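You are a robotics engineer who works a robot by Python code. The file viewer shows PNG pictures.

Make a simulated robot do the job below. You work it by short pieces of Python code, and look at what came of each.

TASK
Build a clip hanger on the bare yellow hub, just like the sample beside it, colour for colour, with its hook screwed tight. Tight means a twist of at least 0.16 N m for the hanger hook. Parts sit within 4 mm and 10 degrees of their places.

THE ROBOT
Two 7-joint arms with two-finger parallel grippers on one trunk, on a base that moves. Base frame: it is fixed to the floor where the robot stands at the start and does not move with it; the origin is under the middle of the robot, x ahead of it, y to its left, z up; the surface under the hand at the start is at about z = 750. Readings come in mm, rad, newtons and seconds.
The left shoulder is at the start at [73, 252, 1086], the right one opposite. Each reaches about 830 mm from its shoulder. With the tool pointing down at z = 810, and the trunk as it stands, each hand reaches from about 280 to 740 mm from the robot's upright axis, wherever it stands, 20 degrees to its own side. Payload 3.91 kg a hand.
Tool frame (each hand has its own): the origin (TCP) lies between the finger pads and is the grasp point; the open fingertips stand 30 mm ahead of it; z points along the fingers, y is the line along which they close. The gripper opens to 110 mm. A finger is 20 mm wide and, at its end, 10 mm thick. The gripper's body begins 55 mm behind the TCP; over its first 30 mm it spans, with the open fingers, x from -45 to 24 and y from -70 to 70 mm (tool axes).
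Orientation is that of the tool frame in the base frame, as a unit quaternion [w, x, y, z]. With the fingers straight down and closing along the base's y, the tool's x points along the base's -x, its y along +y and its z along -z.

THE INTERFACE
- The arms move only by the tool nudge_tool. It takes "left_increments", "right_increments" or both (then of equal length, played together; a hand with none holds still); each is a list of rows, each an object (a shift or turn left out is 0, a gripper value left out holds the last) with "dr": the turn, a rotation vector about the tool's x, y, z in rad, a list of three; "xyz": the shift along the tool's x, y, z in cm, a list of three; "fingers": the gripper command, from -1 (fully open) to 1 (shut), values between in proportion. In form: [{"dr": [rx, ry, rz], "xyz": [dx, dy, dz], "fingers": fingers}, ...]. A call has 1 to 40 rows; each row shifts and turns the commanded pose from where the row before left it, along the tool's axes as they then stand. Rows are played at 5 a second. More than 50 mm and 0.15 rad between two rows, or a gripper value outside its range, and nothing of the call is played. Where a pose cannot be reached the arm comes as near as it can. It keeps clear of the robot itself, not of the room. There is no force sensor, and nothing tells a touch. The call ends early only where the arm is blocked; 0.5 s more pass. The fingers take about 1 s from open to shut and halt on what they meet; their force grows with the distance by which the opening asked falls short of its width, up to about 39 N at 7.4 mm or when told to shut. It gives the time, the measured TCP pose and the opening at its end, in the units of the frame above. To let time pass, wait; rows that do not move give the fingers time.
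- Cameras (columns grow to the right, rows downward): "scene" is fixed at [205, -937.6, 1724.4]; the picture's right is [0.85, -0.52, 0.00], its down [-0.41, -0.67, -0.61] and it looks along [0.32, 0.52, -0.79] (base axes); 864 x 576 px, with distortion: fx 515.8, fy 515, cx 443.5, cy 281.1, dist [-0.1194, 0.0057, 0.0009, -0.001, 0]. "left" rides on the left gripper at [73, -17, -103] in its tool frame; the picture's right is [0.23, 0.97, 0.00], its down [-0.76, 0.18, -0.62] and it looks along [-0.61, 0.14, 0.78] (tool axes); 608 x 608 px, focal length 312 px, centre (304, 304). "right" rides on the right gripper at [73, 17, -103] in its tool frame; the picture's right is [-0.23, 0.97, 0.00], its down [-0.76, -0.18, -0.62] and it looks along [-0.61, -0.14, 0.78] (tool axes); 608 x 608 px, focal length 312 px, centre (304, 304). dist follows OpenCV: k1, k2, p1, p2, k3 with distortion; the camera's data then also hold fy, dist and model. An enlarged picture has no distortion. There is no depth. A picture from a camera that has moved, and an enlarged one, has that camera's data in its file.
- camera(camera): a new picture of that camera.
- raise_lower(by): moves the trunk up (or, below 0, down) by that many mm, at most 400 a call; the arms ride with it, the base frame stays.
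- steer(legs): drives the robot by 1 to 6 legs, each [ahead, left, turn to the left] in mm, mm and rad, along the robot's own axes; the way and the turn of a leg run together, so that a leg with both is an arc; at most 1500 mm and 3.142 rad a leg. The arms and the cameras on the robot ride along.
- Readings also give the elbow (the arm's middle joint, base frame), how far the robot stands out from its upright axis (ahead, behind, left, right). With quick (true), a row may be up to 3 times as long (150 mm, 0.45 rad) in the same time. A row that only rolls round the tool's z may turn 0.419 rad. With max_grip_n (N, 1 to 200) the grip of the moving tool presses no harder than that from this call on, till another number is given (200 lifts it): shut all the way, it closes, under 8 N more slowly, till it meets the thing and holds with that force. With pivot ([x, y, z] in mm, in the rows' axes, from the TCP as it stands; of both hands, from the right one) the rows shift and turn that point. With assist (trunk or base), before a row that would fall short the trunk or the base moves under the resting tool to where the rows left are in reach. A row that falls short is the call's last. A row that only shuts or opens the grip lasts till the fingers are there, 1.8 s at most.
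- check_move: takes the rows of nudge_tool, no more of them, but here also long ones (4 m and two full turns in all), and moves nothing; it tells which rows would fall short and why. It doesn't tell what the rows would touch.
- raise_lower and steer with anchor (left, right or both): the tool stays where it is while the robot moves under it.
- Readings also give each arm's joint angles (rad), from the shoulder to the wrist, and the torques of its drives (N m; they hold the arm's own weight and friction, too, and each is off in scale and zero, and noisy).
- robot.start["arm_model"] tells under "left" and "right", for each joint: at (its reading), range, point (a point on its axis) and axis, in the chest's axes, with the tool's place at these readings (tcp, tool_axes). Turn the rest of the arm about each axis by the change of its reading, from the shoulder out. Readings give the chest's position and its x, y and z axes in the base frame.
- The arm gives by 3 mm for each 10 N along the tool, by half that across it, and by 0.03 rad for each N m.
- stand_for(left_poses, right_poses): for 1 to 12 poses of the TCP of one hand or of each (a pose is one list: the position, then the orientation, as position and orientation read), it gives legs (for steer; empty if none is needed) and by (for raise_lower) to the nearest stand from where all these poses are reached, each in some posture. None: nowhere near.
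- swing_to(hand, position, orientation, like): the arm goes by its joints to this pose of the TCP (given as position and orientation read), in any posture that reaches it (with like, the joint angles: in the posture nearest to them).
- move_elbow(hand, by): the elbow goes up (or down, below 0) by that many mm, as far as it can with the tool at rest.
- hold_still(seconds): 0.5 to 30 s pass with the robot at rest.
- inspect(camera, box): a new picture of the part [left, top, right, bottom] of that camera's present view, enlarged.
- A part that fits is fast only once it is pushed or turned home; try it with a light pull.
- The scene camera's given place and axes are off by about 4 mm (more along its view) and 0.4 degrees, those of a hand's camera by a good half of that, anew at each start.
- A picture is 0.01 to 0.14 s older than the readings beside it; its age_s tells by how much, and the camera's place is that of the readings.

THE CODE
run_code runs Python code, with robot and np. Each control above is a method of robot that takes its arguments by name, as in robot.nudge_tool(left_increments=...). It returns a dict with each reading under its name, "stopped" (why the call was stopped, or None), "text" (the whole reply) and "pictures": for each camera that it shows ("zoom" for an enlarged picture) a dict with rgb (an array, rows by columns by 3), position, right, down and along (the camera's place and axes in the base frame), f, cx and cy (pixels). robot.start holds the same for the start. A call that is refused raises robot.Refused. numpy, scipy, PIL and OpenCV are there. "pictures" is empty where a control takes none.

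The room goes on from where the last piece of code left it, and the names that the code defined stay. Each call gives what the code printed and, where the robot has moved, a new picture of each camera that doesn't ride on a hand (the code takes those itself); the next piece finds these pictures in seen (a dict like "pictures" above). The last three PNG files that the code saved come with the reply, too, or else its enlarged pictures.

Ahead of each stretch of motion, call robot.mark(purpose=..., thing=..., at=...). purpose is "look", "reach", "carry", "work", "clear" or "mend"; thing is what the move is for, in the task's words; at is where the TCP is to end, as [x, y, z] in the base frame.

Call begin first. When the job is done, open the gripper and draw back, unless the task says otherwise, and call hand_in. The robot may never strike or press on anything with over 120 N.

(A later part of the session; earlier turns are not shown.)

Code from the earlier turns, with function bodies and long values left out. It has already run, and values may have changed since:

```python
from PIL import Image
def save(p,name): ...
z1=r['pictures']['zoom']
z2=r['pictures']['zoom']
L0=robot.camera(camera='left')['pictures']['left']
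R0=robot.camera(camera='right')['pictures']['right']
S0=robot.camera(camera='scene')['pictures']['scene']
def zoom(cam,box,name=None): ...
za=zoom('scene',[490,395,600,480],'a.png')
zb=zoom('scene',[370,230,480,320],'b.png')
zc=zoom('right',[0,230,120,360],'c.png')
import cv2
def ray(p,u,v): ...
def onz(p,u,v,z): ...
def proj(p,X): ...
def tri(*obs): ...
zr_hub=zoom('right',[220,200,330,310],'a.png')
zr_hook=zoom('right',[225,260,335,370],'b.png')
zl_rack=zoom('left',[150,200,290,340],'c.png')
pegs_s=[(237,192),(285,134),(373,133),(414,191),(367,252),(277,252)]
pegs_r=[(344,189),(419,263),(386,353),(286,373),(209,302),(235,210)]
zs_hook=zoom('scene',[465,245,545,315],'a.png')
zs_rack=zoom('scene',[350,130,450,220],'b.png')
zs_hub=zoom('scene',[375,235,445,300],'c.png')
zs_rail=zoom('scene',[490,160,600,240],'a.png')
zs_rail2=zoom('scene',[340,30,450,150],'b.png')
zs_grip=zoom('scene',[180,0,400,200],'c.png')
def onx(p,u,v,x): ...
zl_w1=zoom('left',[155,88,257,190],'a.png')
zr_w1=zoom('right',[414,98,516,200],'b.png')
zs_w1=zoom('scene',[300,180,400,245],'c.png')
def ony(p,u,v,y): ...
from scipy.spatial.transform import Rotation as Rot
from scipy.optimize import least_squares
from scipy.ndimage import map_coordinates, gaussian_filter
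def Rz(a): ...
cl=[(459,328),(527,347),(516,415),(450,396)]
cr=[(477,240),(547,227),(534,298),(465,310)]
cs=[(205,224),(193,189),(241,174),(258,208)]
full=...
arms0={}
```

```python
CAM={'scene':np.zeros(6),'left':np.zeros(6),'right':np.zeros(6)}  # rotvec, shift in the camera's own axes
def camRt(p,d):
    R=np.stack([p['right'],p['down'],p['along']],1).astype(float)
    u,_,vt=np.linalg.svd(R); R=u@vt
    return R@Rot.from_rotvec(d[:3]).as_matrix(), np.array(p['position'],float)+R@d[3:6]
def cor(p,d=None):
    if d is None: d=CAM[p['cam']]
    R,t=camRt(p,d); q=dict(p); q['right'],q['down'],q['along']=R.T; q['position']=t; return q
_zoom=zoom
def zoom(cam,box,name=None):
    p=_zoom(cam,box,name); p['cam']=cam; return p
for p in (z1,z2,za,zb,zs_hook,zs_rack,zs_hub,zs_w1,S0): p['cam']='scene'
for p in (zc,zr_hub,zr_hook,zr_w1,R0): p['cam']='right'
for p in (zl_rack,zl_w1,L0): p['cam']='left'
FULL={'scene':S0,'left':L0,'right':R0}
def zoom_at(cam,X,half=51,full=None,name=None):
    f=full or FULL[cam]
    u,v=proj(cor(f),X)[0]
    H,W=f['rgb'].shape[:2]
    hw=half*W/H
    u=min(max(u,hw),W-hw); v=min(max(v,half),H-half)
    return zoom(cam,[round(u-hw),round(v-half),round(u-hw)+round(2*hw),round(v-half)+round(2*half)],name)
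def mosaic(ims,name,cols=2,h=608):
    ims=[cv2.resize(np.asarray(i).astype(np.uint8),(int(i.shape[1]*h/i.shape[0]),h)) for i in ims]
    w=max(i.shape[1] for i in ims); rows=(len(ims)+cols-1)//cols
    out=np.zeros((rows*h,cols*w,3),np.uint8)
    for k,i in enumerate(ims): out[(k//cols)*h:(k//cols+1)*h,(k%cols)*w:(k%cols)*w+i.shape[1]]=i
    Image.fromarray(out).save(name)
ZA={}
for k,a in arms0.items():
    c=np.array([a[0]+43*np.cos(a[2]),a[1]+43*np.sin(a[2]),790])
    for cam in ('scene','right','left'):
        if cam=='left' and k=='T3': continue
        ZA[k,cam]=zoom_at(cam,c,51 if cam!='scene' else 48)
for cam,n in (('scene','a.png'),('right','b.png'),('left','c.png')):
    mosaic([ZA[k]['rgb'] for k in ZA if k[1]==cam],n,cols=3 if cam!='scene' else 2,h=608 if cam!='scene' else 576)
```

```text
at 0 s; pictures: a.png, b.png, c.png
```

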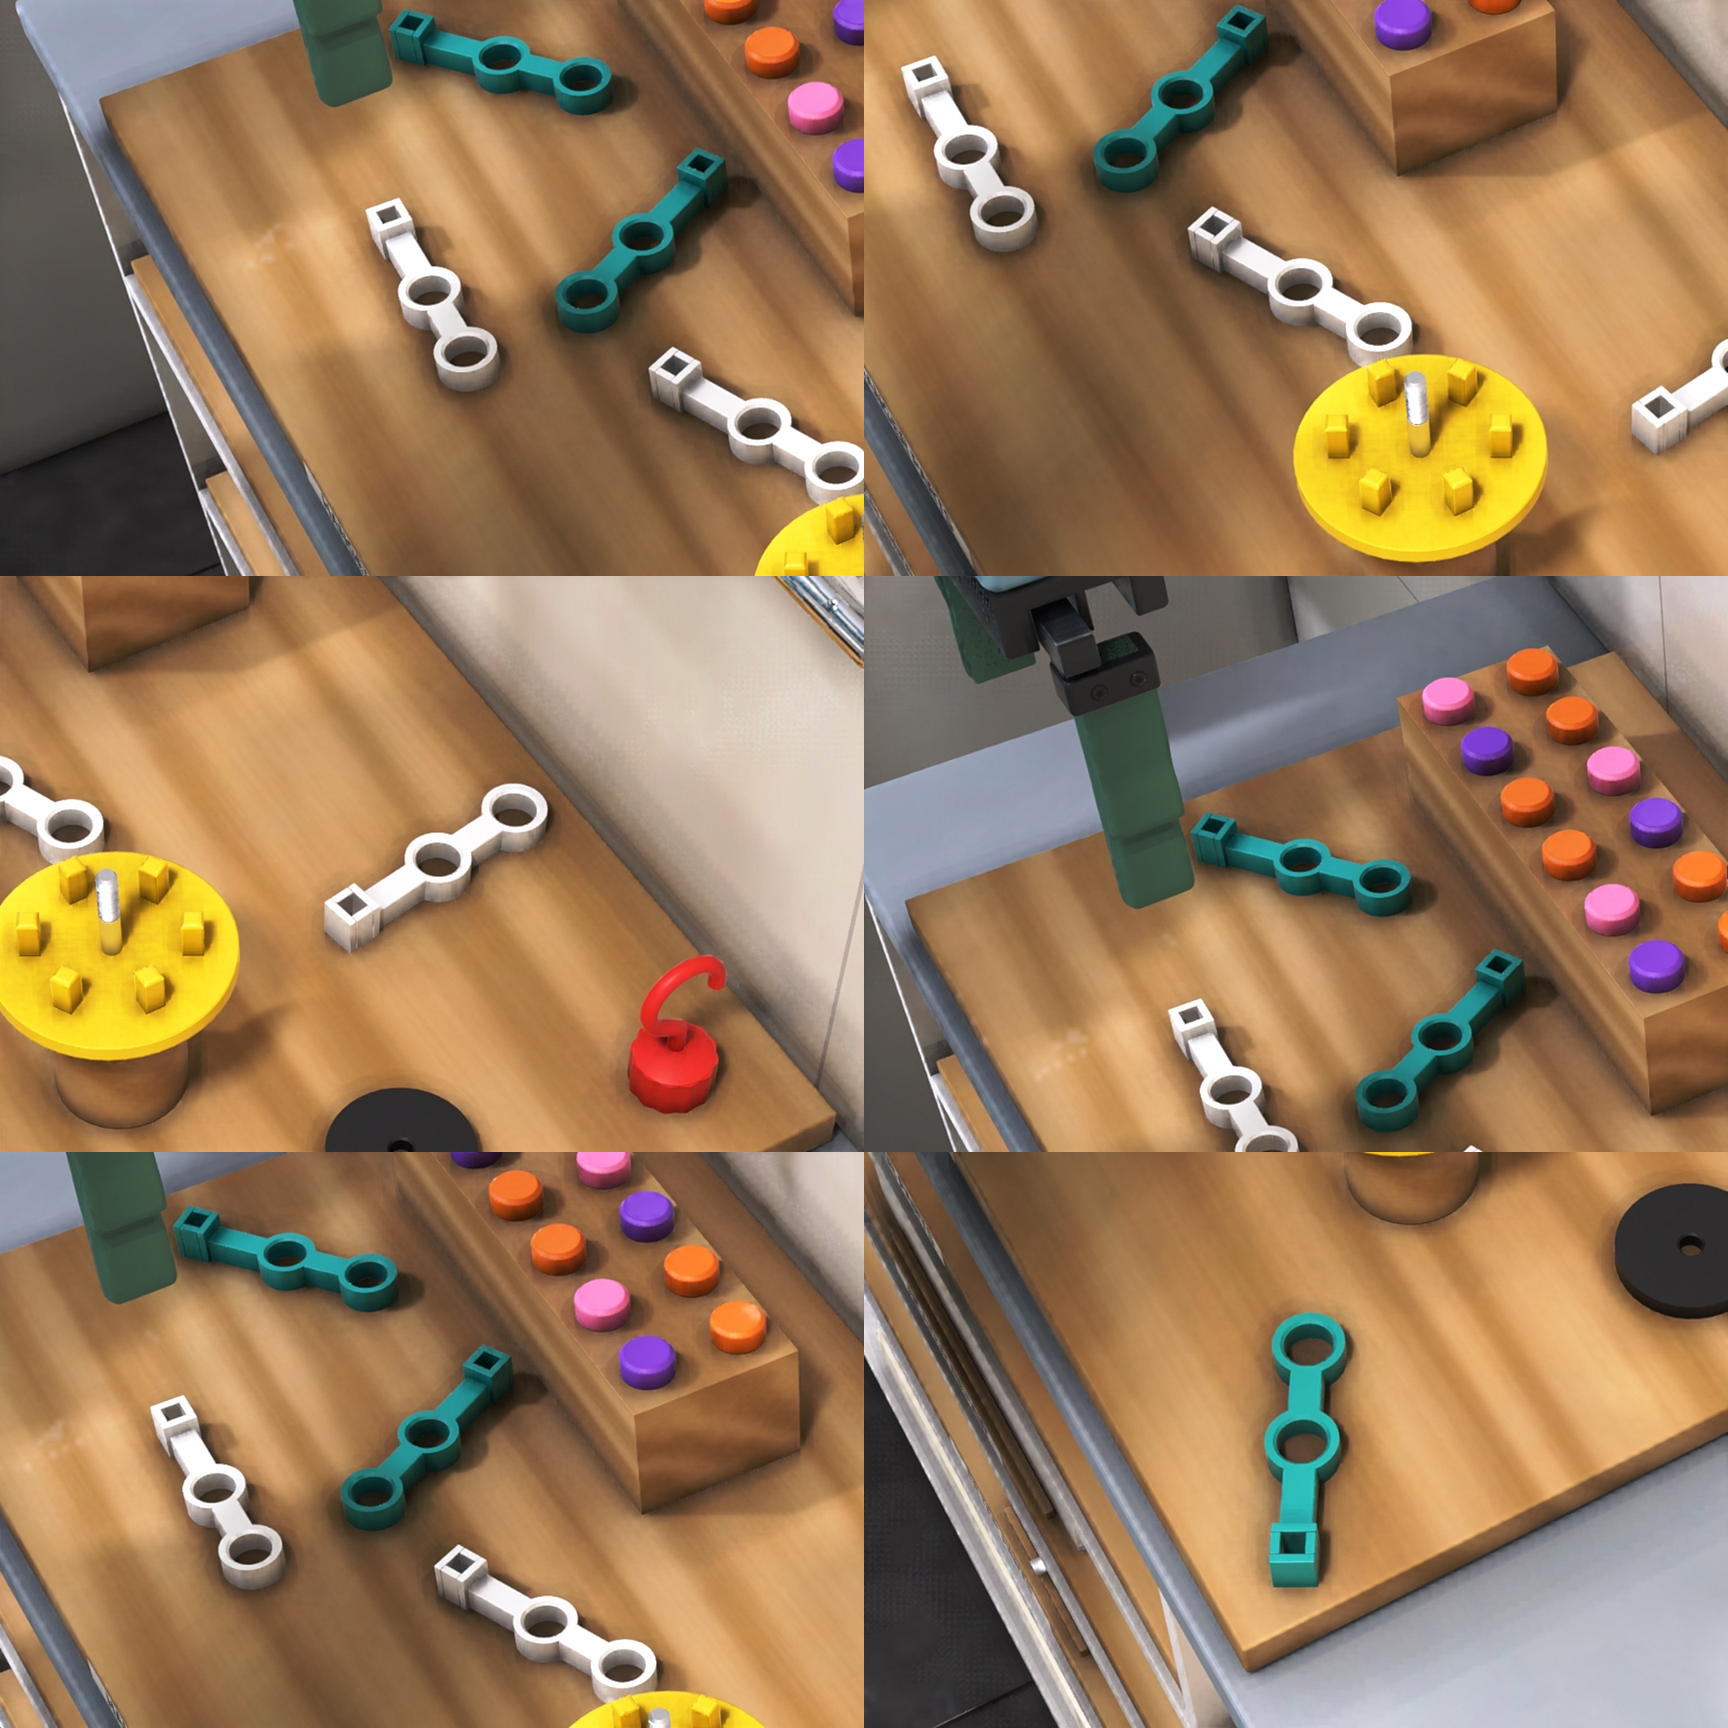

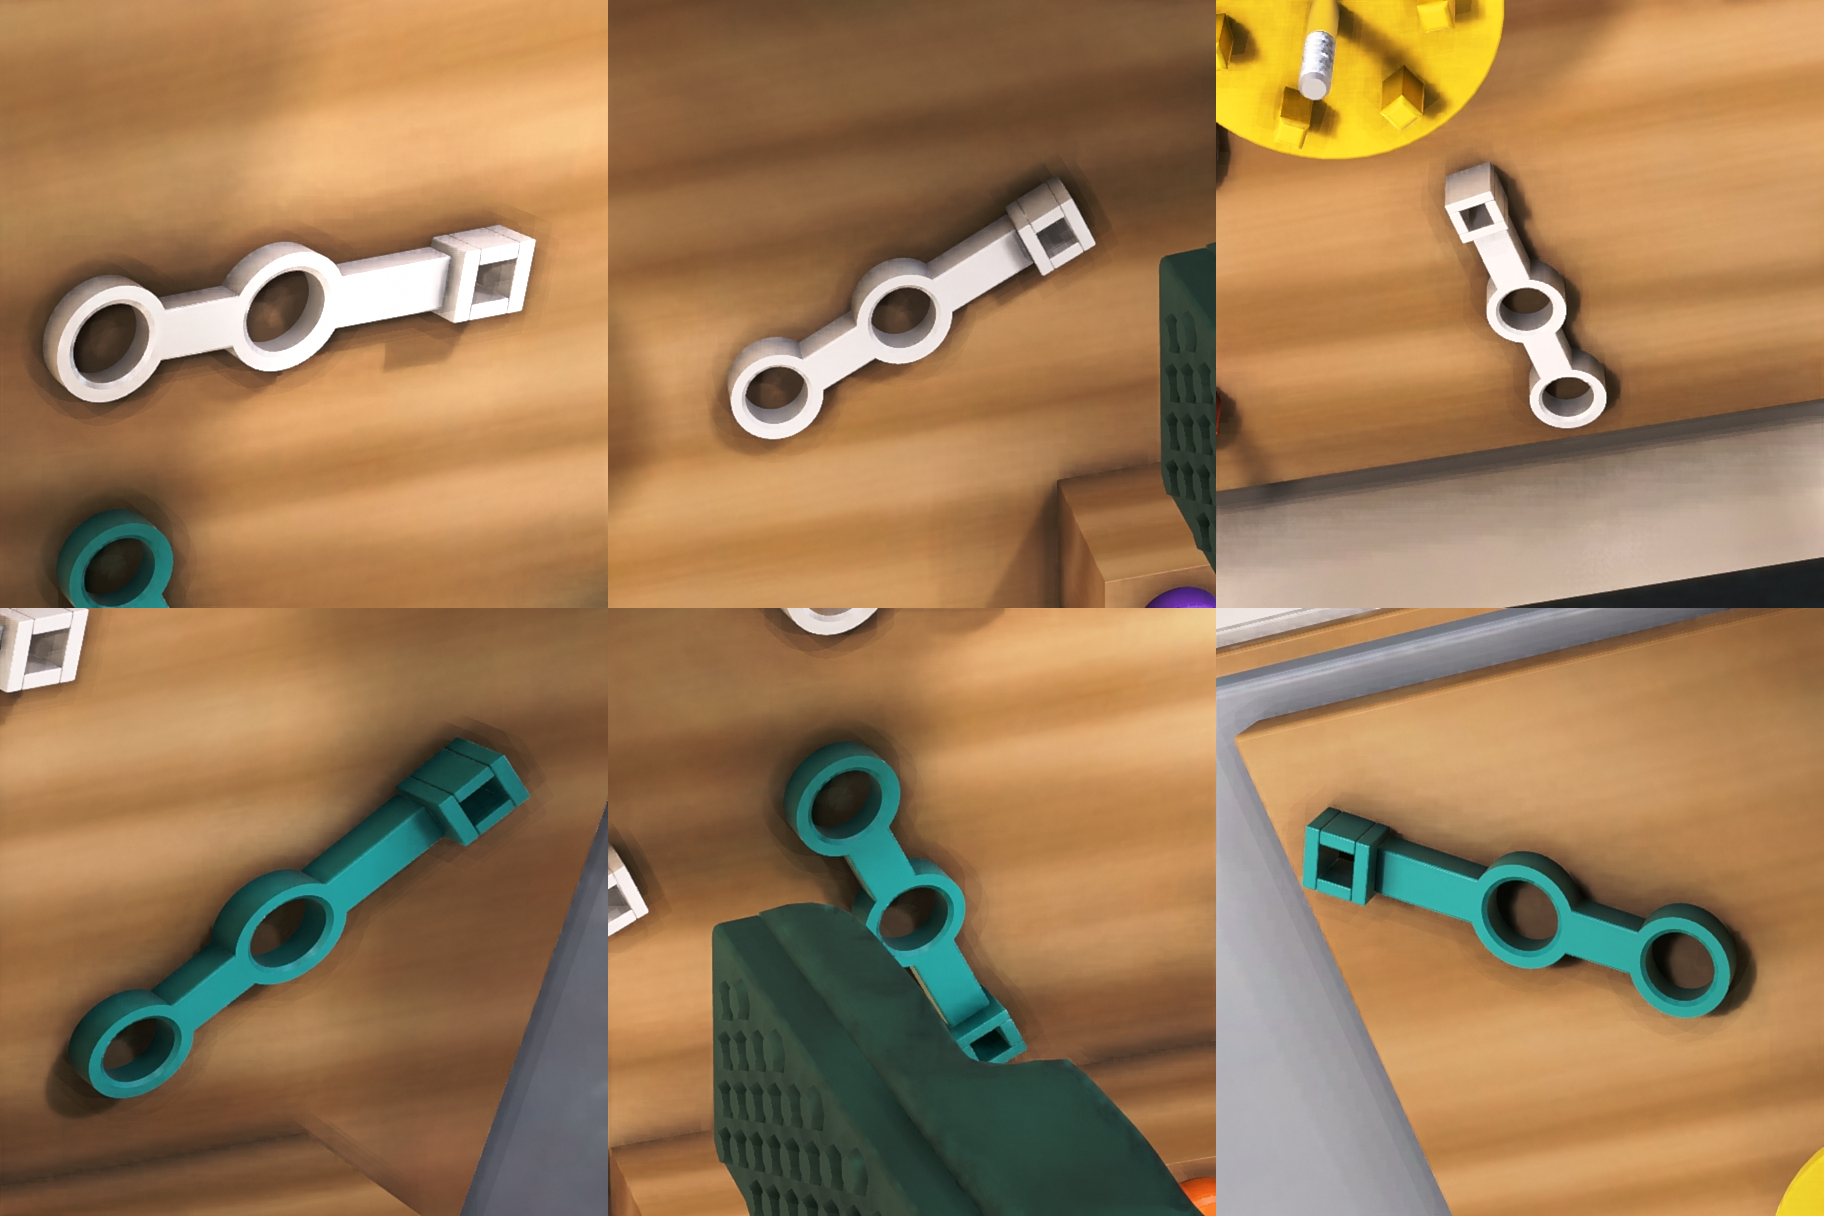

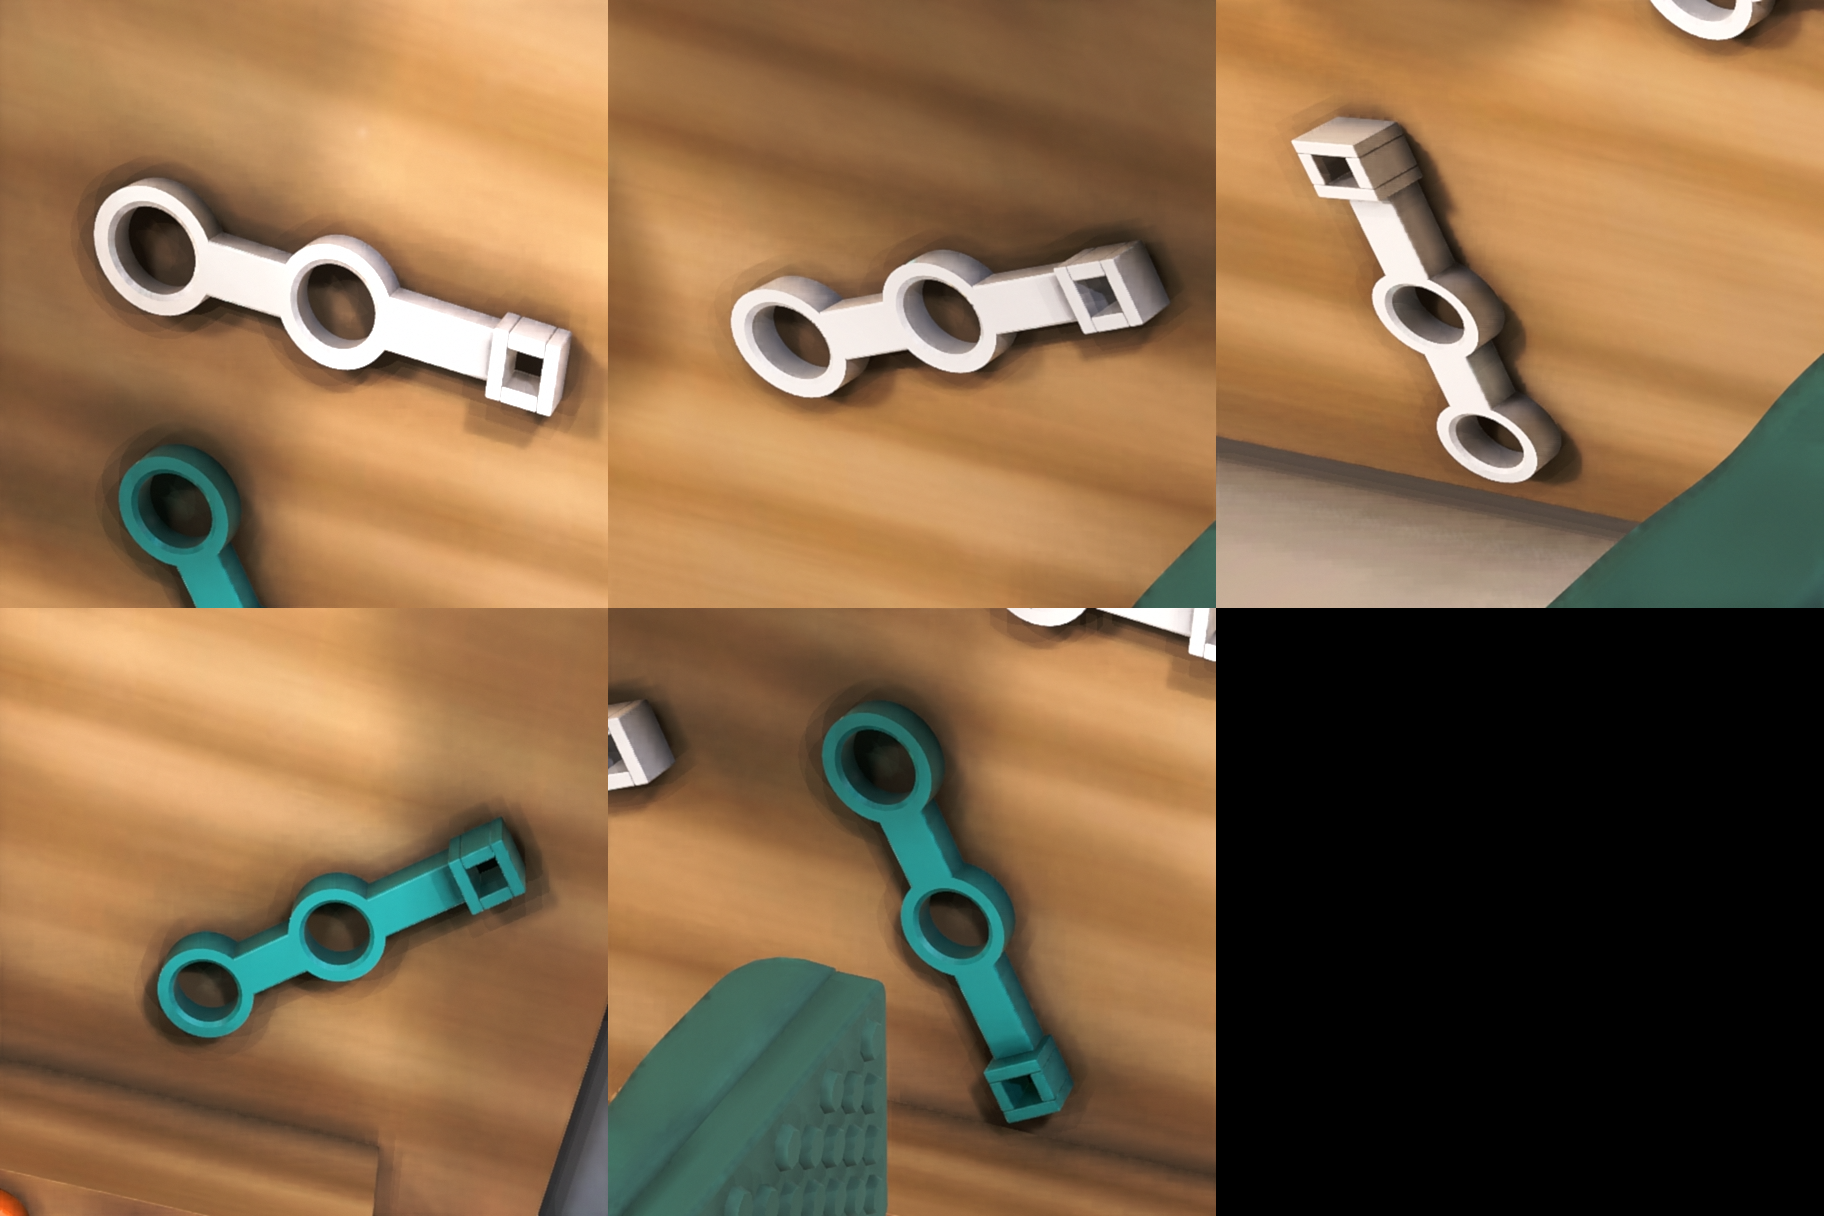

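```python
pk={('W1','scene'):[(389,216),(430,287),(466,351)],('W2','scene'):[(350,225),(437,280),(516,324)],('W3','scene'):[(351,328),(438,280),(515,231)],
('T1','scene'):[(350,251),(437,280),(521,302)],('T2','scene'):[(488,209),(428,280),(373,339)],('T3','scene'):[(429,389),(438,284),(445,190)],
('W1','right'):[(495,281),(286,312),(108,344)],('W2','right'):[(453,235),(296,318),(169,395)],('W3','right'):[(260,217),(310,311),(352,399)],
('T1','right'):[(485,190),(291,327),(134,442)],('T2','right'):[(385,438),(308,309),(235,197)],('T3','right'):[(119,257),(307,307),(464,358)],
('W1','left'):[(523,369),(335,309),(151,253)],('W2','left'):[(485,296),(332,317),(180,343)],('W3','left'):[(117,171),(209,316),(271,445)],
('T1','left'):[(484,273),(336,325),(205,384)],('T2','left'):[(416,484),(346,317),(269,159)]}
P={}
for c in CAM: P['cam_'+c]=np.zeros(6)
for k,a in arms0.items(): P[k]=a.copy()
P['zb']=np.array([775.]); P['ad']=np.array([46.,87.,18.,12.]) # d1,d2,hs,hr
P['hub']=np.array([515,-288,856.,np.radians(29),30,16,40])
P['rack']=np.array([631,138,846.,np.radians(-1.4),42,44])
def solve(P,keys,fun,loss='soft_l1',masks={}):
    sz=[len(P[k]) for k in keys]
    m=np.concatenate([np.array(masks.get(k,np.ones(len(P[k]))),bool) for k in keys])
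    x0=np.concatenate([P[k] for k in keys]).astype(float)
    def unp(xs):
        x=x0.copy(); x[m]=xs
        Q=dict(P); i=0
        for k,s in zip(keys,sz): Q[k]=x[i:i+s]; i+=s
        return Q
    r=least_squares(lambda x:fun(unp(x)),x0[m],loss=loss,x_scale='jac')
    Q=unp(r.x)
    try:
        sd=np.zeros(len(x0)); sd[m]=np.sqrt(np.diag(np.linalg.inv(r.jac.T@r.jac)))
    except Exception: sd=np.zeros(len(x0))
    S={}; i=0
    for k,s in zip(keys,sz): S[k]=sd[i:i+s]; i+=s
    return Q,S,r
PRI={'scene':np.array([.004]*3+[2.5,2.5,4]),'left':np.array([.0025]*3+[1.4,1.4,2.2]),'right':np.array([.0025]*3+[1.4,1.4,2.2])}
def capXY(Q,row,i):
    x,y,z,a,dy,dx=Q['rack']; return np.array([x,y,z])+Rz(a)@np.array([row*dx,-i*dy,0])
caps_s={(0,0):(244,112),(0,1):(286,165),(0,2):(330,220),(0,3):(375,277),(0,4):(422,336),(0,5):(470,397),(1,0):(335,80),(1,1):(379,132),(1,2):(423,186),(1,3):(469,242),(1,4):(517,300),(1,5):(566,360)}
caps_l={(0,0):(517,348),(0,1):(410,325),(0,2):(299,301),(0,3):(186,276),(1,0):(497,434),(1,1):(394,413),(1,2):(289,392),(1,3):(182,369)}
def f0(Q):
    res=[]
    def add(p,X,uv,s=1.5): res.append(((proj(cor(p,Q['cam_'+p['cam']]),X)-np.atleast_2d(uv))/s).ravel())
    d1,d2,hs,hr=Q['ad']
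    for (k,c),uv in pk.items():
        a=Q[k]; X=np.array([[0,0,hs],[d1,0,hr],[d2,0,hr]])@Rz(a[2]).T+[a[0],a[1],Q['zb'][0]]
        add(ZA[k,c],X,np.array(uv))
    h=Q['hub']
    for i,(a,b) in enumerate(zip(pegs_s,pegs_r)):
        an=h[3]+np.radians(120-60*i); X=h[:3]+[h[4]*np.cos(an),h[4]*np.sin(an),h[5]]
        add(zb,X,a);add(zr_hub,X,b)
    add(zb,h[:3]+[0,0,h[6]],(321,146));add(zr_hub,h[:3]+[0,0,h[6]],(306,328))
    add(zb,h[:3],(327,224),3);add(zr_hub,h[:3],(316,256),3)
    for k,uv in caps_s.items(): add(zs_rack,capXY(Q,*k),uv)
    for k,uv in caps_l.items(): add(zl_rack,capXY(Q,*k),uv)
    for c in CAM: res.append(Q['cam_'+c]/PRI[c])
    return np.concatenate(res)
P,SD,r=solve(P,list(P.keys()),f0)
np.set_printoptions(precision=4)
for k in P: print(k,P[k],SD[k])
print(np.std(r.fun),np.abs(r.fun).max())
for c in CAM: CAM[c]=P['cam_'+c].copy()
```

```text
cam_scene [-0.002   0.0027  0.0051  0.6385  2.9805  0.5244] [0.0018 0.0019 0.0023 2.221  2.9518 3.5529]
cam_left [-0.0003  0.0019 -0.0012 -0.7039 -0.0422  0.6795] [0.0021 0.0022 0.0018 1.5105 1.2036 2.063 ]
cam_right [ 0.0004  0.0019  0.0013  1.3728  0.06   -4.0834] [0.0018 0.0023 0.0017 1.6465 1.1407 2.1771]
W1 [461.7693  58.0465  -1.6172] [1.9133 1.6441 0.0059]
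W2 [527.1373 -91.0627  -1.1837] [1.984  1.5607 0.0055]
W3 [ 632.7211 -274.5127    0.1445] [2.2926 1.774  0.0055]
T1 [523.9979 171.8783  -0.9115] [2.1261 2.0028 0.0088]
T2 [595.2699  14.6853  -2.6576] [2.1824 1.6649 0.0059]
T3 [ 396.1447 -419.9927    1.0177] [1.811  1.9227 0.0058]
zb [717.9661] [2837675.2152]
ad [46.2882 88.6399 68.7204 62.3434] [      0.2718       0.42   2837674.8253 2837675.1677]
hub [ 519.3278 -288.2339  845.9548    0.4929   30.0278   16.576    40.5684] [1.8768 1.6494 3.0665 0.006  0.2025 1.3666 1.4537]
rack [638.6225 138.8516 837.6763  -0.0262  41.9896  43.9935] [2.37   1.9091 2.8378 0.0032 0.207  0.3691]
0.7793793654803862 3.673090263597563
at 0 s; pictures: none, as the robot has not moved
```

```python
def seg(a,b,n,tr=0.15):
    a=np.array(a,float);b=np.array(b,float);t=np.linspace(tr,1-tr,n)[:,None]
    return a+(b-a)*t, np.tile((b-a)/np.linalg.norm(b-a),(n,1))
def circ(c,r,angs):
    angs=np.asarray(angs)
    return np.array(c,float)+r*np.stack([np.cos(angs),np.sin(angs),0*angs],1), np.stack([-np.sin(angs),np.cos(angs),0*angs],1)
def cat(L): return np.concatenate([l[0] for l in L]),np.concatenate([l[1] for l in L])
def sq(h,z,n,c=(0,0),a=0):
    cs=[np.array([c[0],c[1],z])+Rz(a)@np.array([sx*h,sy*h,0]) for sx,sy in ((1,1),(-1,1),(-1,-1),(1,-1))]
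    return [seg(cs[i],cs[(i+1)%4],n) for i in range(4)]
A36=np.radians(np.arange(0,360,10.)+5)
# arm dims: d1,d2,hs,hr,so,si,ro,ri,bw
def arm_edges(D):
    d1,d2,hs,hr,so,si,ro,ri,bw=D
    L=sq(so,hs,6)+sq(si,hs,4)+sq(so,0,4)
    for sx in(1,-1):
        for sy in (1,-1): L.append(seg((sx*so,sy*so,0),(sx*so,sy*so,hs),5))
    for sy in (1,-1):
        L.append(seg((so,sy*bw,hr),(d1-ro,sy*bw,hr),8)); L.append(seg((d1+ro,sy*bw,hr),(d2-ro,sy*bw,hr),6))
    a1=A36[np.abs(np.sin(A36))>0.55]; a2=A36[(np.abs(np.sin(A36))>0.55)|(np.cos(A36)>0)]
    for z in (hr,0):
        L.append(circ((d1,0,z),ro,a1)); L.append(circ((d2,0,z),ro,a2))
    L.append(circ((d1,0,0),ri,A36)); L.append(circ((d2,0,0),ri,A36))
    return cat(L)
def arm_in(D,X,e=0.15):
    d1,d2,hs,hr,so,si,ro,ri,bw=D; x,y,z=X[...,0],X[...,1],X[...,2]
    m=np.maximum(abs(x),abs(y)); r=np.minimum(np.hypot(x-d1,y),np.hypot(x-d2,y))
    return ((m<so-e)&(m>si+e)&(z>e)&(z<hs-e))|((r>ri+e)&(z>e)&(z<hr-e)&((r<ro-e)|((x>so-1)&(x<d2)&(abs(y)<bw-e))))
# hub dims: R, thick, pr, ph, pw, sh, sr
def hub_edges(D):
    R,th,pr,ph,pw,sh,sr=D
    A=np.radians(np.arange(0,360,5.))
    L=[circ((0,0,0),R,A),circ((0,0,-th),R,A)]
    for k in range(6):
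        a=k*np.pi/3; c=(pr*np.cos(a),pr*np.sin(a))
        L+=sq(pw,0,3,c,a)
        for sx in(1,-1):
            for sy in (1,-1):
                q=np.array([c[0],c[1],0])+Rz(a)@np.array([sx*pw,sy*pw,0]); L.append(seg(q,q+[0,0,ph-2],4))
    return cat(L)
def hub_in(D,X,e=0.15):
    R,th,pr,ph,pw,sh,sr=D; x,y,z=X[...,0],X[...,1],X[...,2]; r=np.hypot(x,y)
    o=((r<R-e)&(z<-e)&(z>-th+e))|((r<sr+.5)&(z>0)&(z<sh+.5))
    a=np.arctan2(y,x); a=(a+np.pi/6)%(np.pi/3)-np.pi/6
    return o|((abs(r*np.cos(a)-pr)<pw-e)&(abs(r*np.sin(a))<pw-e)&(z>0)&(z<ph))
def visible(Xw,cpos,occ):
    d=cpos-Xw; L=np.linalg.norm(d,axis=1,keepdims=True); d=d/L
    s=np.concatenate([np.arange(0.4,25,0.4),np.arange(25,140,1.5)])
    Y=Xw[:,None,:]+d[:,None,:]*s[None,:,None]
    hid=np.zeros(len(Xw),bool)
    for f in occ: hid|=(f(Y)&(s[None,:]<L-15)).any(1)
    return ~hid
def find_edges(p,q,Xw,Tw,w,thr=4):
    if 'sm' not in p: p['sm']=gaussian_filter(np.asarray(p['rgb'],float),(0.9,0.9,0))
    uv=proj(q,Xw); t=proj(q,Xw+0.1*Tw)-uv; tn=np.linalg.norm(t,axis=1,keepdims=True); t=t/np.maximum(tn,1e-9); n=np.stack([-t[:,1],t[:,0]],1)
    s=np.arange(-w-1,w+1.01,0.5); H,W=p['rgb'].shape[:2]
    prof=0
    for o in (-2,-1,0,1,2):
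        G=uv[:,None,:]+n[:,None,:]*s[None,:,None]+t[:,None,:]*o-0.5
        prof=prof+np.stack([map_coordinates(p['sm'][...,c],[G[...,1],G[...,0]],order=1,mode='nearest') for c in range(3)],-1)/5
    g=np.linalg.norm(prof[:,2:]-prof[:,:-2],axis=-1); s=s[1:-1]
    pkm=np.zeros_like(g,bool); pkm[:,1:-1]=(g[:,1:-1]>=g[:,:-2])&(g[:,1:-1]>g[:,2:])
    sc=g*pkm*np.exp(-0.5*(s/(0.7*w))**2)[None]
    i=np.clip(sc.argmax(1),1,len(s)-2); k=np.arange(len(i))
    a,b,c=g[k,i-1],g[k,i],g[k,i+1]; off=s[i]+0.5*np.clip(0.5*(a-c)/np.minimum(a-2*b+c,-1e-6),-1,1)
    ok=(sc.max(1)>0)&(b>thr)&(uv[:,0]>w+3)&(uv[:,0]<W-w-3)&(uv[:,1]>w+3)&(uv[:,1]<H-w-3)&((Xw-q['position'])@q['along']>10)
    return uv+n*off[:,None],n,ok
def overlay(p,q,Xw,found=None,img=None,col=(255,0,0)):
    im=np.ascontiguousarray(np.asarray(p['rgb']).astype(np.uint8)).copy() if img is None else img
    for u,v in proj(q,Xw):
        if abs(u)<5000 and abs(v)<5000: cv2.circle(im,(int((u-.5)*16),int((v-.5)*16)),20,col,-1,cv2.LINE_AA,4)
    return im
# an item: dict(p, geo(Q)->(X,T), occ(Q)->[funcs], view(Q)->corrected camera)
def default_view(p):
    def v(Q):
        d=Q['cam_'+p['cam']]
        if p.get('vid') in Q: d=d+Q[p['vid']]
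        return cor(p,d)
    return v
def match(it,Q,w):
    q=it['view'](Q); X,T=it['geo'](Q); vis=visible(X,q['position'],it['occ'](Q))
    uv,n,ok=find_edges(it['p'],q,X,T,w); ok&=vis
    it['m']=(np.where(ok)[0],uv[ok],n[ok]); it['vis']=vis
def ires(it,Q):
    i,uv,n=it['m']; X,_=it['geo'](Q)
    return ((proj(it['view'](Q),X[i])-uv)*n).sum(1)
def efit(items,Q,keys,prior=None,ws=(8,5,3),masks={},sig=0.8):
    for w in ws:
        for it in items: match(it,Q,w*it.get('ws',1))
        def fun(Q):
            r=[ires(it,Q)/(sig*it.get('sg',1)) for it in items]
            if prior: 
                pr=prior(Q); r.append(np.repeat(pr/4,16))
            return np.concatenate(r)
        Q,S,r=solve(Q,keys,fun,loss='cauchy',masks=masks)
    return Q,S
def show(it,Q,img=None,col=(255,0,0)):
    X,_=it['geo'](Q); q=it['view'](Q); return overlay(it['p'],q,X[visible(X,q['position'],it['occ'](Q))],img=img,col=col)
def stat(it,Q):
    r=ires(it,Q); return len(r),int(it['vis'].sum()),round(float(np.median(abs(r))),2) if len(r) else None
_ce={}
def cached(f,D):
    k=(f.__name__,tuple(D))
    if k not in _ce:
        if len(_ce)>500:_ce.clear()
        _ce[k]=f(D)
    return _ce[k]
def placed(edges,inside,dkey,pose):
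    def geo(Q):
        R,t=pose(Q); X,T=cached(edges,Q[dkey]); return X@R.T+t,T@R.T
    def occ(Q):
        R,t=pose(Q); return lambda Y: inside(Q[dkey],(Y-t)@R)
    return geo,occ
def arm_on_board(k): return lambda Q:(Rz(Q[k][2]),np.array([Q[k][0],Q[k][1],Q['zb'][0]]))
def hub_pose(Q): return Rz(Q['hub'][3]),Q['hub'][:3]
def item(p,obj,others=(),**kw):
    geo,occ=obj
    return dict(p=p,geo=geo,occ=lambda Q:[occ(Q)]+[o(Q) for o in others],view=default_view(p),**kw)
P['AD']=np.array([46,88,18.3,12,8.4,4.5,13,9,5.]); P['zb']=np.array([768.3]); P['HD']=np.array([50,6,30,16,4,40,4.]); P['hub']=P['hub'][:4].copy()
ARM={k:placed(arm_edges,arm_in,'AD',arm_on_board(k)) for k in arms0}
HUB=placed(hub_edges,hub_in,'HD',hub_pose)
its0=[item(ZA[k],ARM[k[0]],name=k) for k in ZA if k!=('T2','right')]+[item(zr_hub,HUB,name='hub r'),item(zs_hub,HUB,name='hub s')]
def pri0(Q): return np.concatenate([Q['cam_'+c]/PRI[c] for c in CAM])
keys=['cam_scene','cam_left','cam_right','zb','AD','HD','hub']+list(arms0)
import time; t0=time.time()
P1,SD=efit(its0,P,keys,pri0,ws=(7,5,3),masks={'HD':[1,1,1,0,1,0,0]})
print(time.time()-t0)
for k in keys: print(k,P1[k],SD[k])
print([(it['name'],stat(it,P1)) for it in its0])
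mosaic([show(its0[i],P1) for i in (1,2,8,-2)],'a.png'); mosaic([show(its0[i],P1) for i in (0,-1)],'b.png',cols=1,h=576)
```

```text
8.895856618881226
cam_scene [-0.0011  0.0054  0.0026 -0.319   3.022   0.1386] [0.0004 0.001  0.0012 1.8189 1.6429 2.8968]
cam_left [ 0.0005 -0.0002 -0.0052 -0.9632  0.282   2.4394] [0.0007 0.001  0.0012 1.2443 1.0178 1.7094]
cam_right [-0.0028  0.0013 -0.      1.1418  0.041  -4.075 ] [0.0004 0.001  0.0012 1.0482 0.9522 1.6252]
zb [769.7507] [2.2965]
AD [46.0479 88.0996 17.4195 11.5154  7.9386  4.427  13.5652  9.6724  5.9431] [0.1482 0.2805 0.0722 0.0561 0.0276 0.0225 0.044  0.0407 0.0252]
HD [49.8606  8.0107 30.0266 16.      3.9843 40.      4.    ] [0.1899 0.2451 0.0997 0.     0.0258 0.     0.    ]
hub [ 520.7101 -289.2008  847.4182    0.4964] [1.4236 1.1933 2.1088 0.0018]
W1 [463.2437  56.668   -1.6215] [1.4237 1.166  0.0016]
W2 [529.0148 -92.4471  -1.1832] [1.4628 1.0609 0.0016]
W3 [ 635.0205 -275.425     0.1459] [1.6408 1.2459 0.0016]
T1 [525.2264 170.4018  -0.91  ] [1.5784 1.3898 0.0016]
T2 [596.6947  13.0016  -2.664 ] [1.6231 1.1641 0.0017]
T3 [ 398.0821 -421.1738    1.0166] [1.309  1.3945 0.0016]
[(('W1', 'scene'), (190, 195, 0.23)), (('W1', 'right'), (202, 202, 0.3)), (('W1', 'left'), (199, 200, 0.33)), (('W2', 'scene'), (185, 192, 0.27)), (('W2', 'right'), (197, 197, 0.28)), (('W2', 'left'), (196, 196, 0.27)), (('W3', 'scene'), (191, 192, 0.2)), (('W3', 'right'), (195, 197, 0.14)), (('W3', 'left'), (191, 191, 0.21)), (('T1', 'scene'), (186, 189, 0.24)), (('T1', 'right'), (193, 195, 0.33)), (('T1', 'left'), (195, 199, 0.19)), (('T2', 'scene'), (189, 191, 0.25)), (('T2', 'left'), (200, 201, 0.22)), (('T3', 'scene'), (198, 201, 0.21)), (('T3', 'right'), (197, 200, 0.21)), ('hub r', (131, 210, 0.28)), ('hub s', (128, 218, 0.4))]
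at 0 s; pictures: a.png, b.png
```

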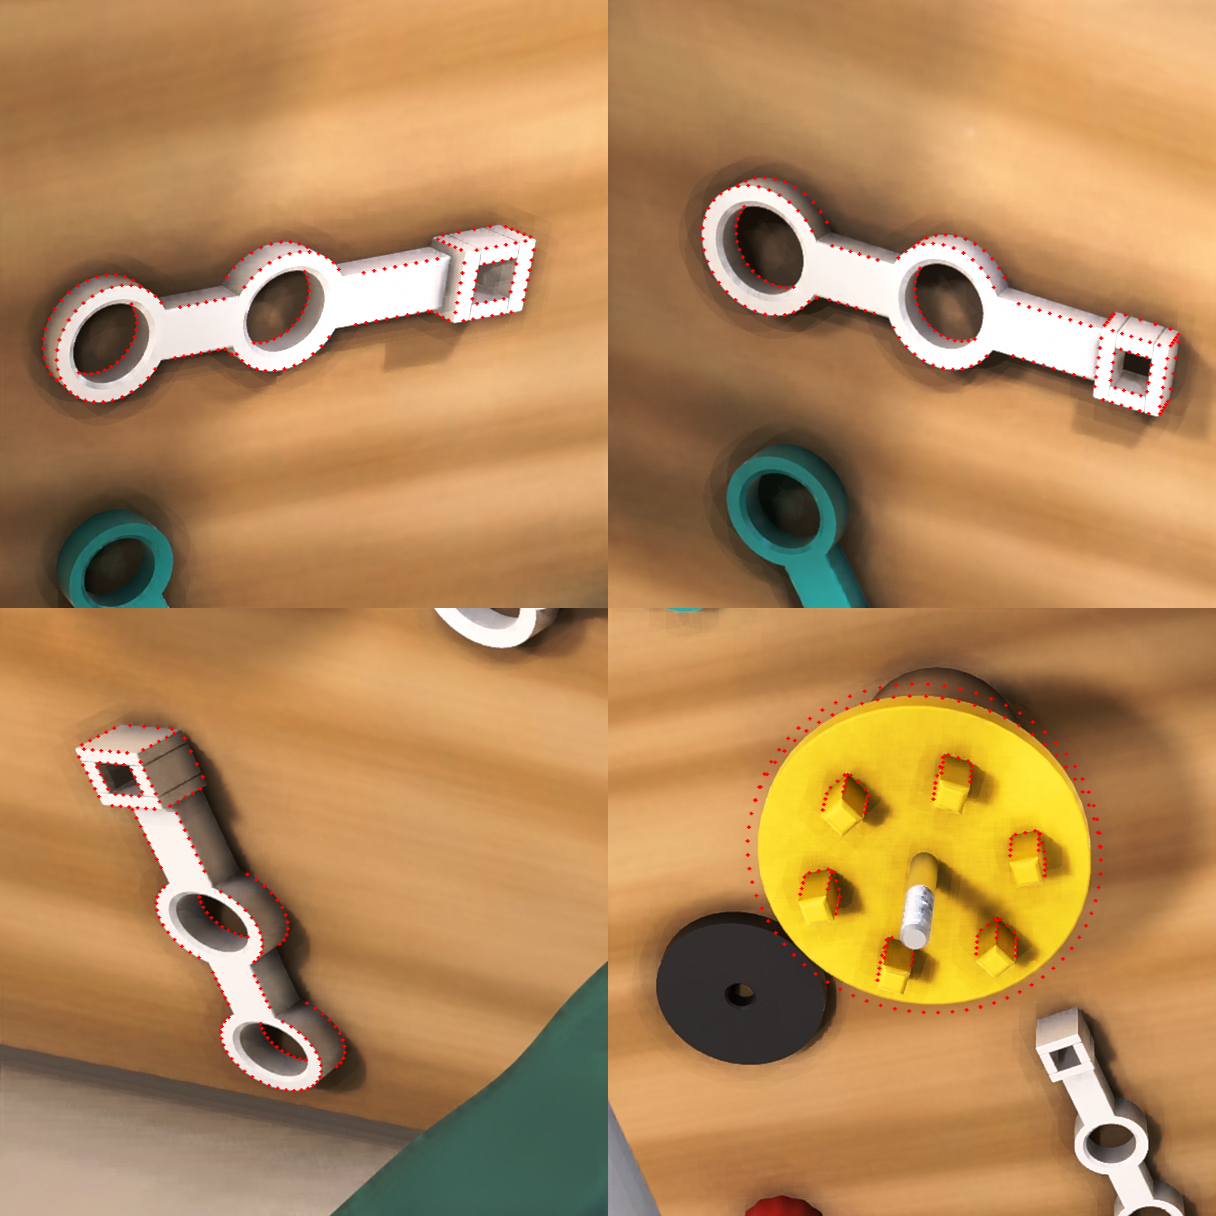

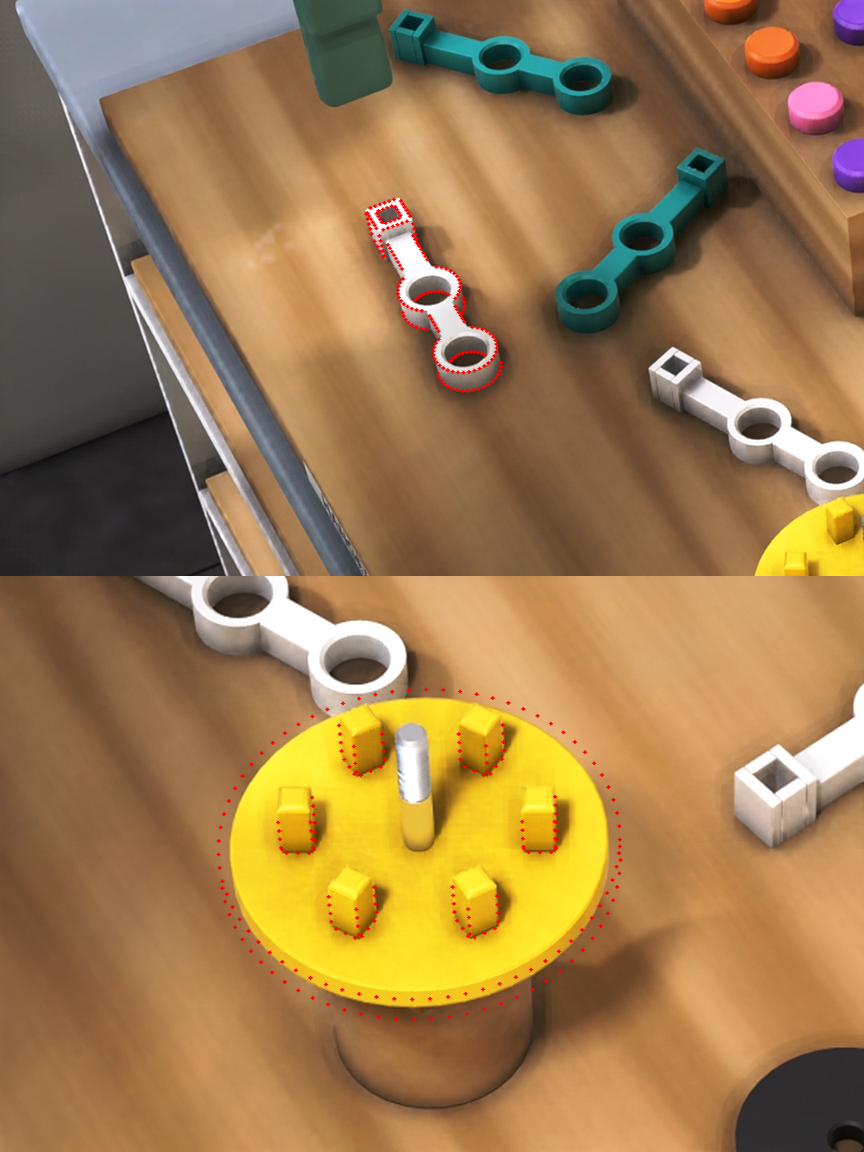

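```python
P1['HD']=np.array([47,7,30,16,4,40,4.])
P1,SD=efit(its0,P1,keys,pri0,ws=(5,3),masks={'HD':[1,1,1,0,1,0,0]})
for k in keys: print(k,P1[k],SD[k])
P=P1
for c in CAM: CAM[c]=P['cam_'+c].copy()
def q2R(q): return Rot.from_quat([q[1],q[2],q[3],q[0]]).as_matrix()
def R2q(R): q=Rot.from_matrix(R).as_quat(); return [float(q[3]),float(q[0]),float(q[1]),float(q[2])]
st=robot.start
T0=(q2R(st['right_orientation']),np.array(st['right_position'],float))
print(st['right_orientation'],st['right_position'],st['right_finger_gap'])
Rc,tc=camRt(R0,np.zeros(6)); print(T0[0].T@Rc, T0[0].T@(tc-T0[1]))
zf1=zoom('right',[70,245,220,395]); zf2=zoom('right',[400,195,550,345])
def fingerbox(g):
    L=[]
    for s in (1,-1):
        y0=s*g/2;y1=s*(g/2+10)
        for x in (10,-10):
            L+=[seg((x,y0,30),(x,y0,-20),25,0),seg((x,y1,30),(x,y1,-20),25,0),seg((x,y0,30),(x,y1,30),6,0)]
        L+=[seg((10,y0,30),(-10,y0,30),10,0),seg((10,y1,30),(-10,y1,30),10,0)]
    return cat(L)[0]
X=fingerbox(110)@T0[0].T+T0[1]
mosaic([overlay(z,cor(z,np.zeros(6)),X,img=overlay(z,cor(z),X),col=(255,255,0)) for z in (zf1,zf2)],'a.png')
mosaic([z['rgb'] for z in (zf1,zf2)],'b.png')
```

```text
cam_scene [-0.0009  0.0055  0.0025 -0.4419  3.1812  0.1495] [0.0003 0.001  0.0012 1.8195 1.6396 2.8975]
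cam_left [ 0.0005 -0.0001 -0.0052 -0.9601  0.2975  2.4517] [0.0007 0.001  0.0012 1.2441 1.0183 1.7094]
cam_right [-0.0027  0.0014 -0.0001  1.1484  0.0781 -4.0433] [0.0004 0.001  0.0012 1.0498 0.952  1.6245]
zb [769.7088] [2.3029]
AD [46.0505 88.105  17.4209 11.5174  7.939   4.4272 13.5658  9.6731  5.9433] [0.1485 0.2812 0.0723 0.0562 0.0276 0.0225 0.0441 0.0407 0.0252]
HD [47.0396  6.5319 30.0249 16.      3.9457 40.      4.    ] [0.1524 0.1072 0.1006 0.     0.0261 0.     0.    ]
hub [ 520.6812 -289.202   847.2436    0.4965] [1.4225 1.1964 2.114  0.0018]
W1 [463.2654  56.6902  -1.6215] [1.4225 1.166  0.0016]
W2 [529.0472 -92.4286  -1.1832] [1.4619 1.0618 0.0016]
W3 [ 635.0668 -275.4069    0.146 ] [1.6401 1.2491 0.0016]
T1 [525.246  170.4363  -0.91  ] [1.5777 1.3898 0.0016]
T2 [596.7258  13.0305  -2.664 ] [1.6227 1.1642 0.0017]
T3 [ 398.1214 -421.1857    1.0167] [1.308  1.399  0.0016]
[0.0, -0.001, 1.0, 0.0] [375.3, -214.1, 1178.7] 110.1
[[-0.2293 -0.7612 -0.6067]
 [ 0.9734 -0.1787 -0.1436]
 [ 0.0009 -0.6235  0.7818]] [  72.4655   17.345  -103.5   ]
at 0 s; pictures: a.png, b.png
```

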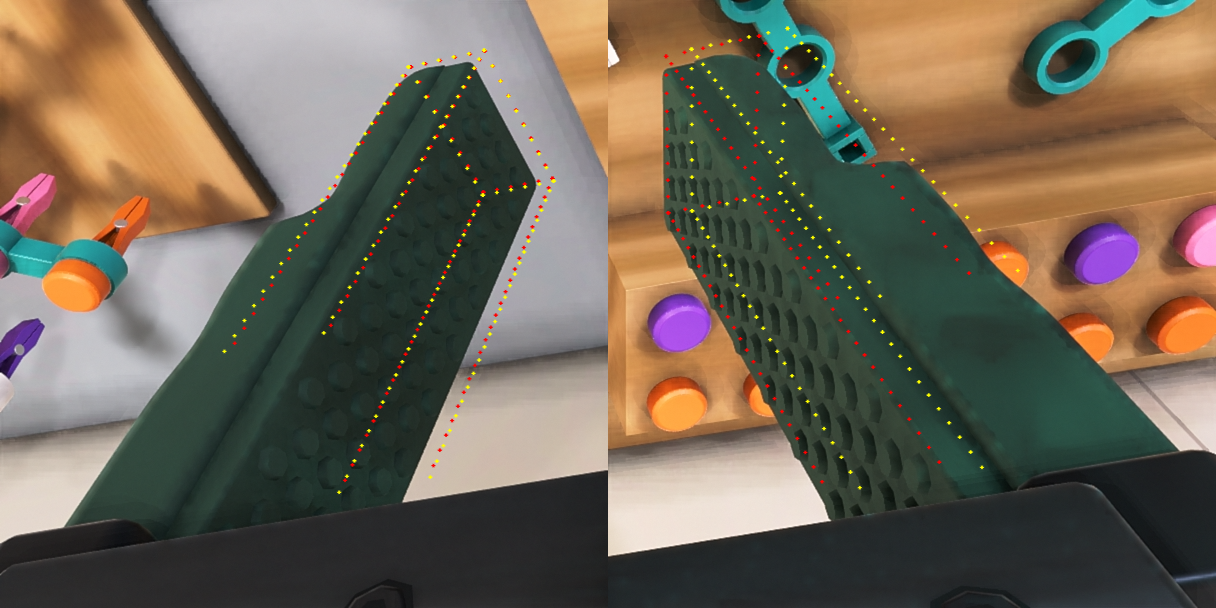

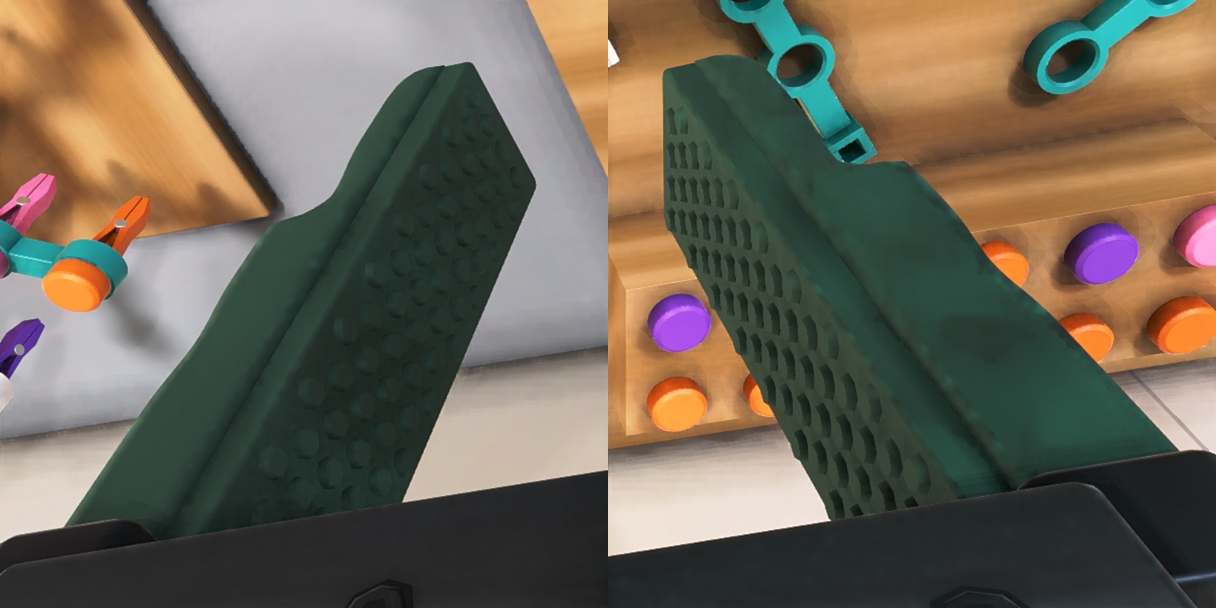

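```python
np.set_printoptions(precision=1)
zs_grip['cam']='scene'; zs_rail['cam']='scene'; zs_rail2['cam']='scene'
Sc=cor(S0)
print('counter back',onz(Sc,720,531,750),onz(Sc,385,126,750),'front',onz(Sc,264,167,750),onz(Sc,497,575,750))
print('board',onz(cor(z2),692,415,769.7),onz(cor(z2),94,153,769.7))
print('shelf',onx(cor(zs_rail2),358,182,770),onx(cor(zs_grip),530,60,777))
print('left wall floor',onz(Sc,0,355,0),onz(Sc,215,262,0),onz(Sc,285,232,0))
print('feet',onz(Sc,293,443,20),onz(Sc,240,468,20),'knee',ony(Sc,277,390,-150))
print('rail mount',onx(cor(zs_rail),535,268,753),onx(cor(zs_rail2),517,150,767))
for x in (680,690,700,710): print(x,onx(cor(zs_rail),352,378,x),onx(cor(zs_rail2),408,178,x+14))
zz=zoom('scene',[140,0,340,110],'a.png')
AM=robot.start['arm_model']['right']
qa=np.array(AM['at']); RNG=np.array(AM['range']); PT=np.array(AM['point']); AX=np.array(AM['axis']); AX/=np.linalg.norm(AX,axis=1,keepdims=True)
def fk(q,chest):
    R=np.eye(3);t=np.zeros(3);pts=[]
    for i in range(7):
        pts.append(R@PT[i]+t)
        Ri=Rot.from_rotvec(AX[i]*(q[i]-qa[i])).as_matrix()
        t=t+R@(PT[i]-Ri@PT[i]); R=R@Ri
    Rc,tc=chest
    return Rc@R@np.array(AM['tool_axes']).T, Rc@(R@np.array(AM['tcp'])+t)+tc, np.array(pts)@Rc.T+tc
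def chest_of(s): return np.array(s['chest axes']).T,np.array(s['chest position'],float)
print(fk(st['right_joint angles'],chest_of(st)))
```

```text
counter back [  727.1 -1061.5   750. ] [772.5 317.4 750. ] front [378.2 333.6 750. ] [ 345.2 -889.9  750. ]
board [ 744.8 -450.1  769.7] [386.  217.7 769.7]
shelf [770.  318.2 956.6] [777.  746.6 958.5]
left wall floor [-872.3  832.     0. ] [104.3 811.1   0. ] [440.6 812.6   0. ]
feet [  96.3 -150.2   20. ] [ -94.1 -140.1   20. ] knee [ 140.3 -150.   385.9]
rail mount [ 753.  -464.8 1076.8] [ 767.   102.7 1078.1]
680 [ 680.  -478.9 1087. ] [ 694.    86.9 1091.3]
690 [ 690.  -469.3 1073.6] [ 704.   107.8 1078.4]
700 [ 700.  -459.6 1060.3] [ 714.   128.8 1065.6]
710 [ 710. -450. 1047.] [ 724.   149.7 1052.7]
(array([[-1.,  0.,  0.],
       [ 0.,  1., -0.],
       [-0., -0., -1.]]), array([ 374.2, -214.4, 1179.9]), array([[  71.7, -182.8, 1087.4],
       [  71.7, -252.8, 1087.4],
       [  92.5, -314.2, 1163.4],
       [ 163.8, -439.5, 1348.7],
       [ 240.4, -375. , 1372. ],
       [ 373.9, -214.3, 1370. ],
       [ 374. , -214.4, 1314.9]]))
at 0 s; pictures: a.png
```

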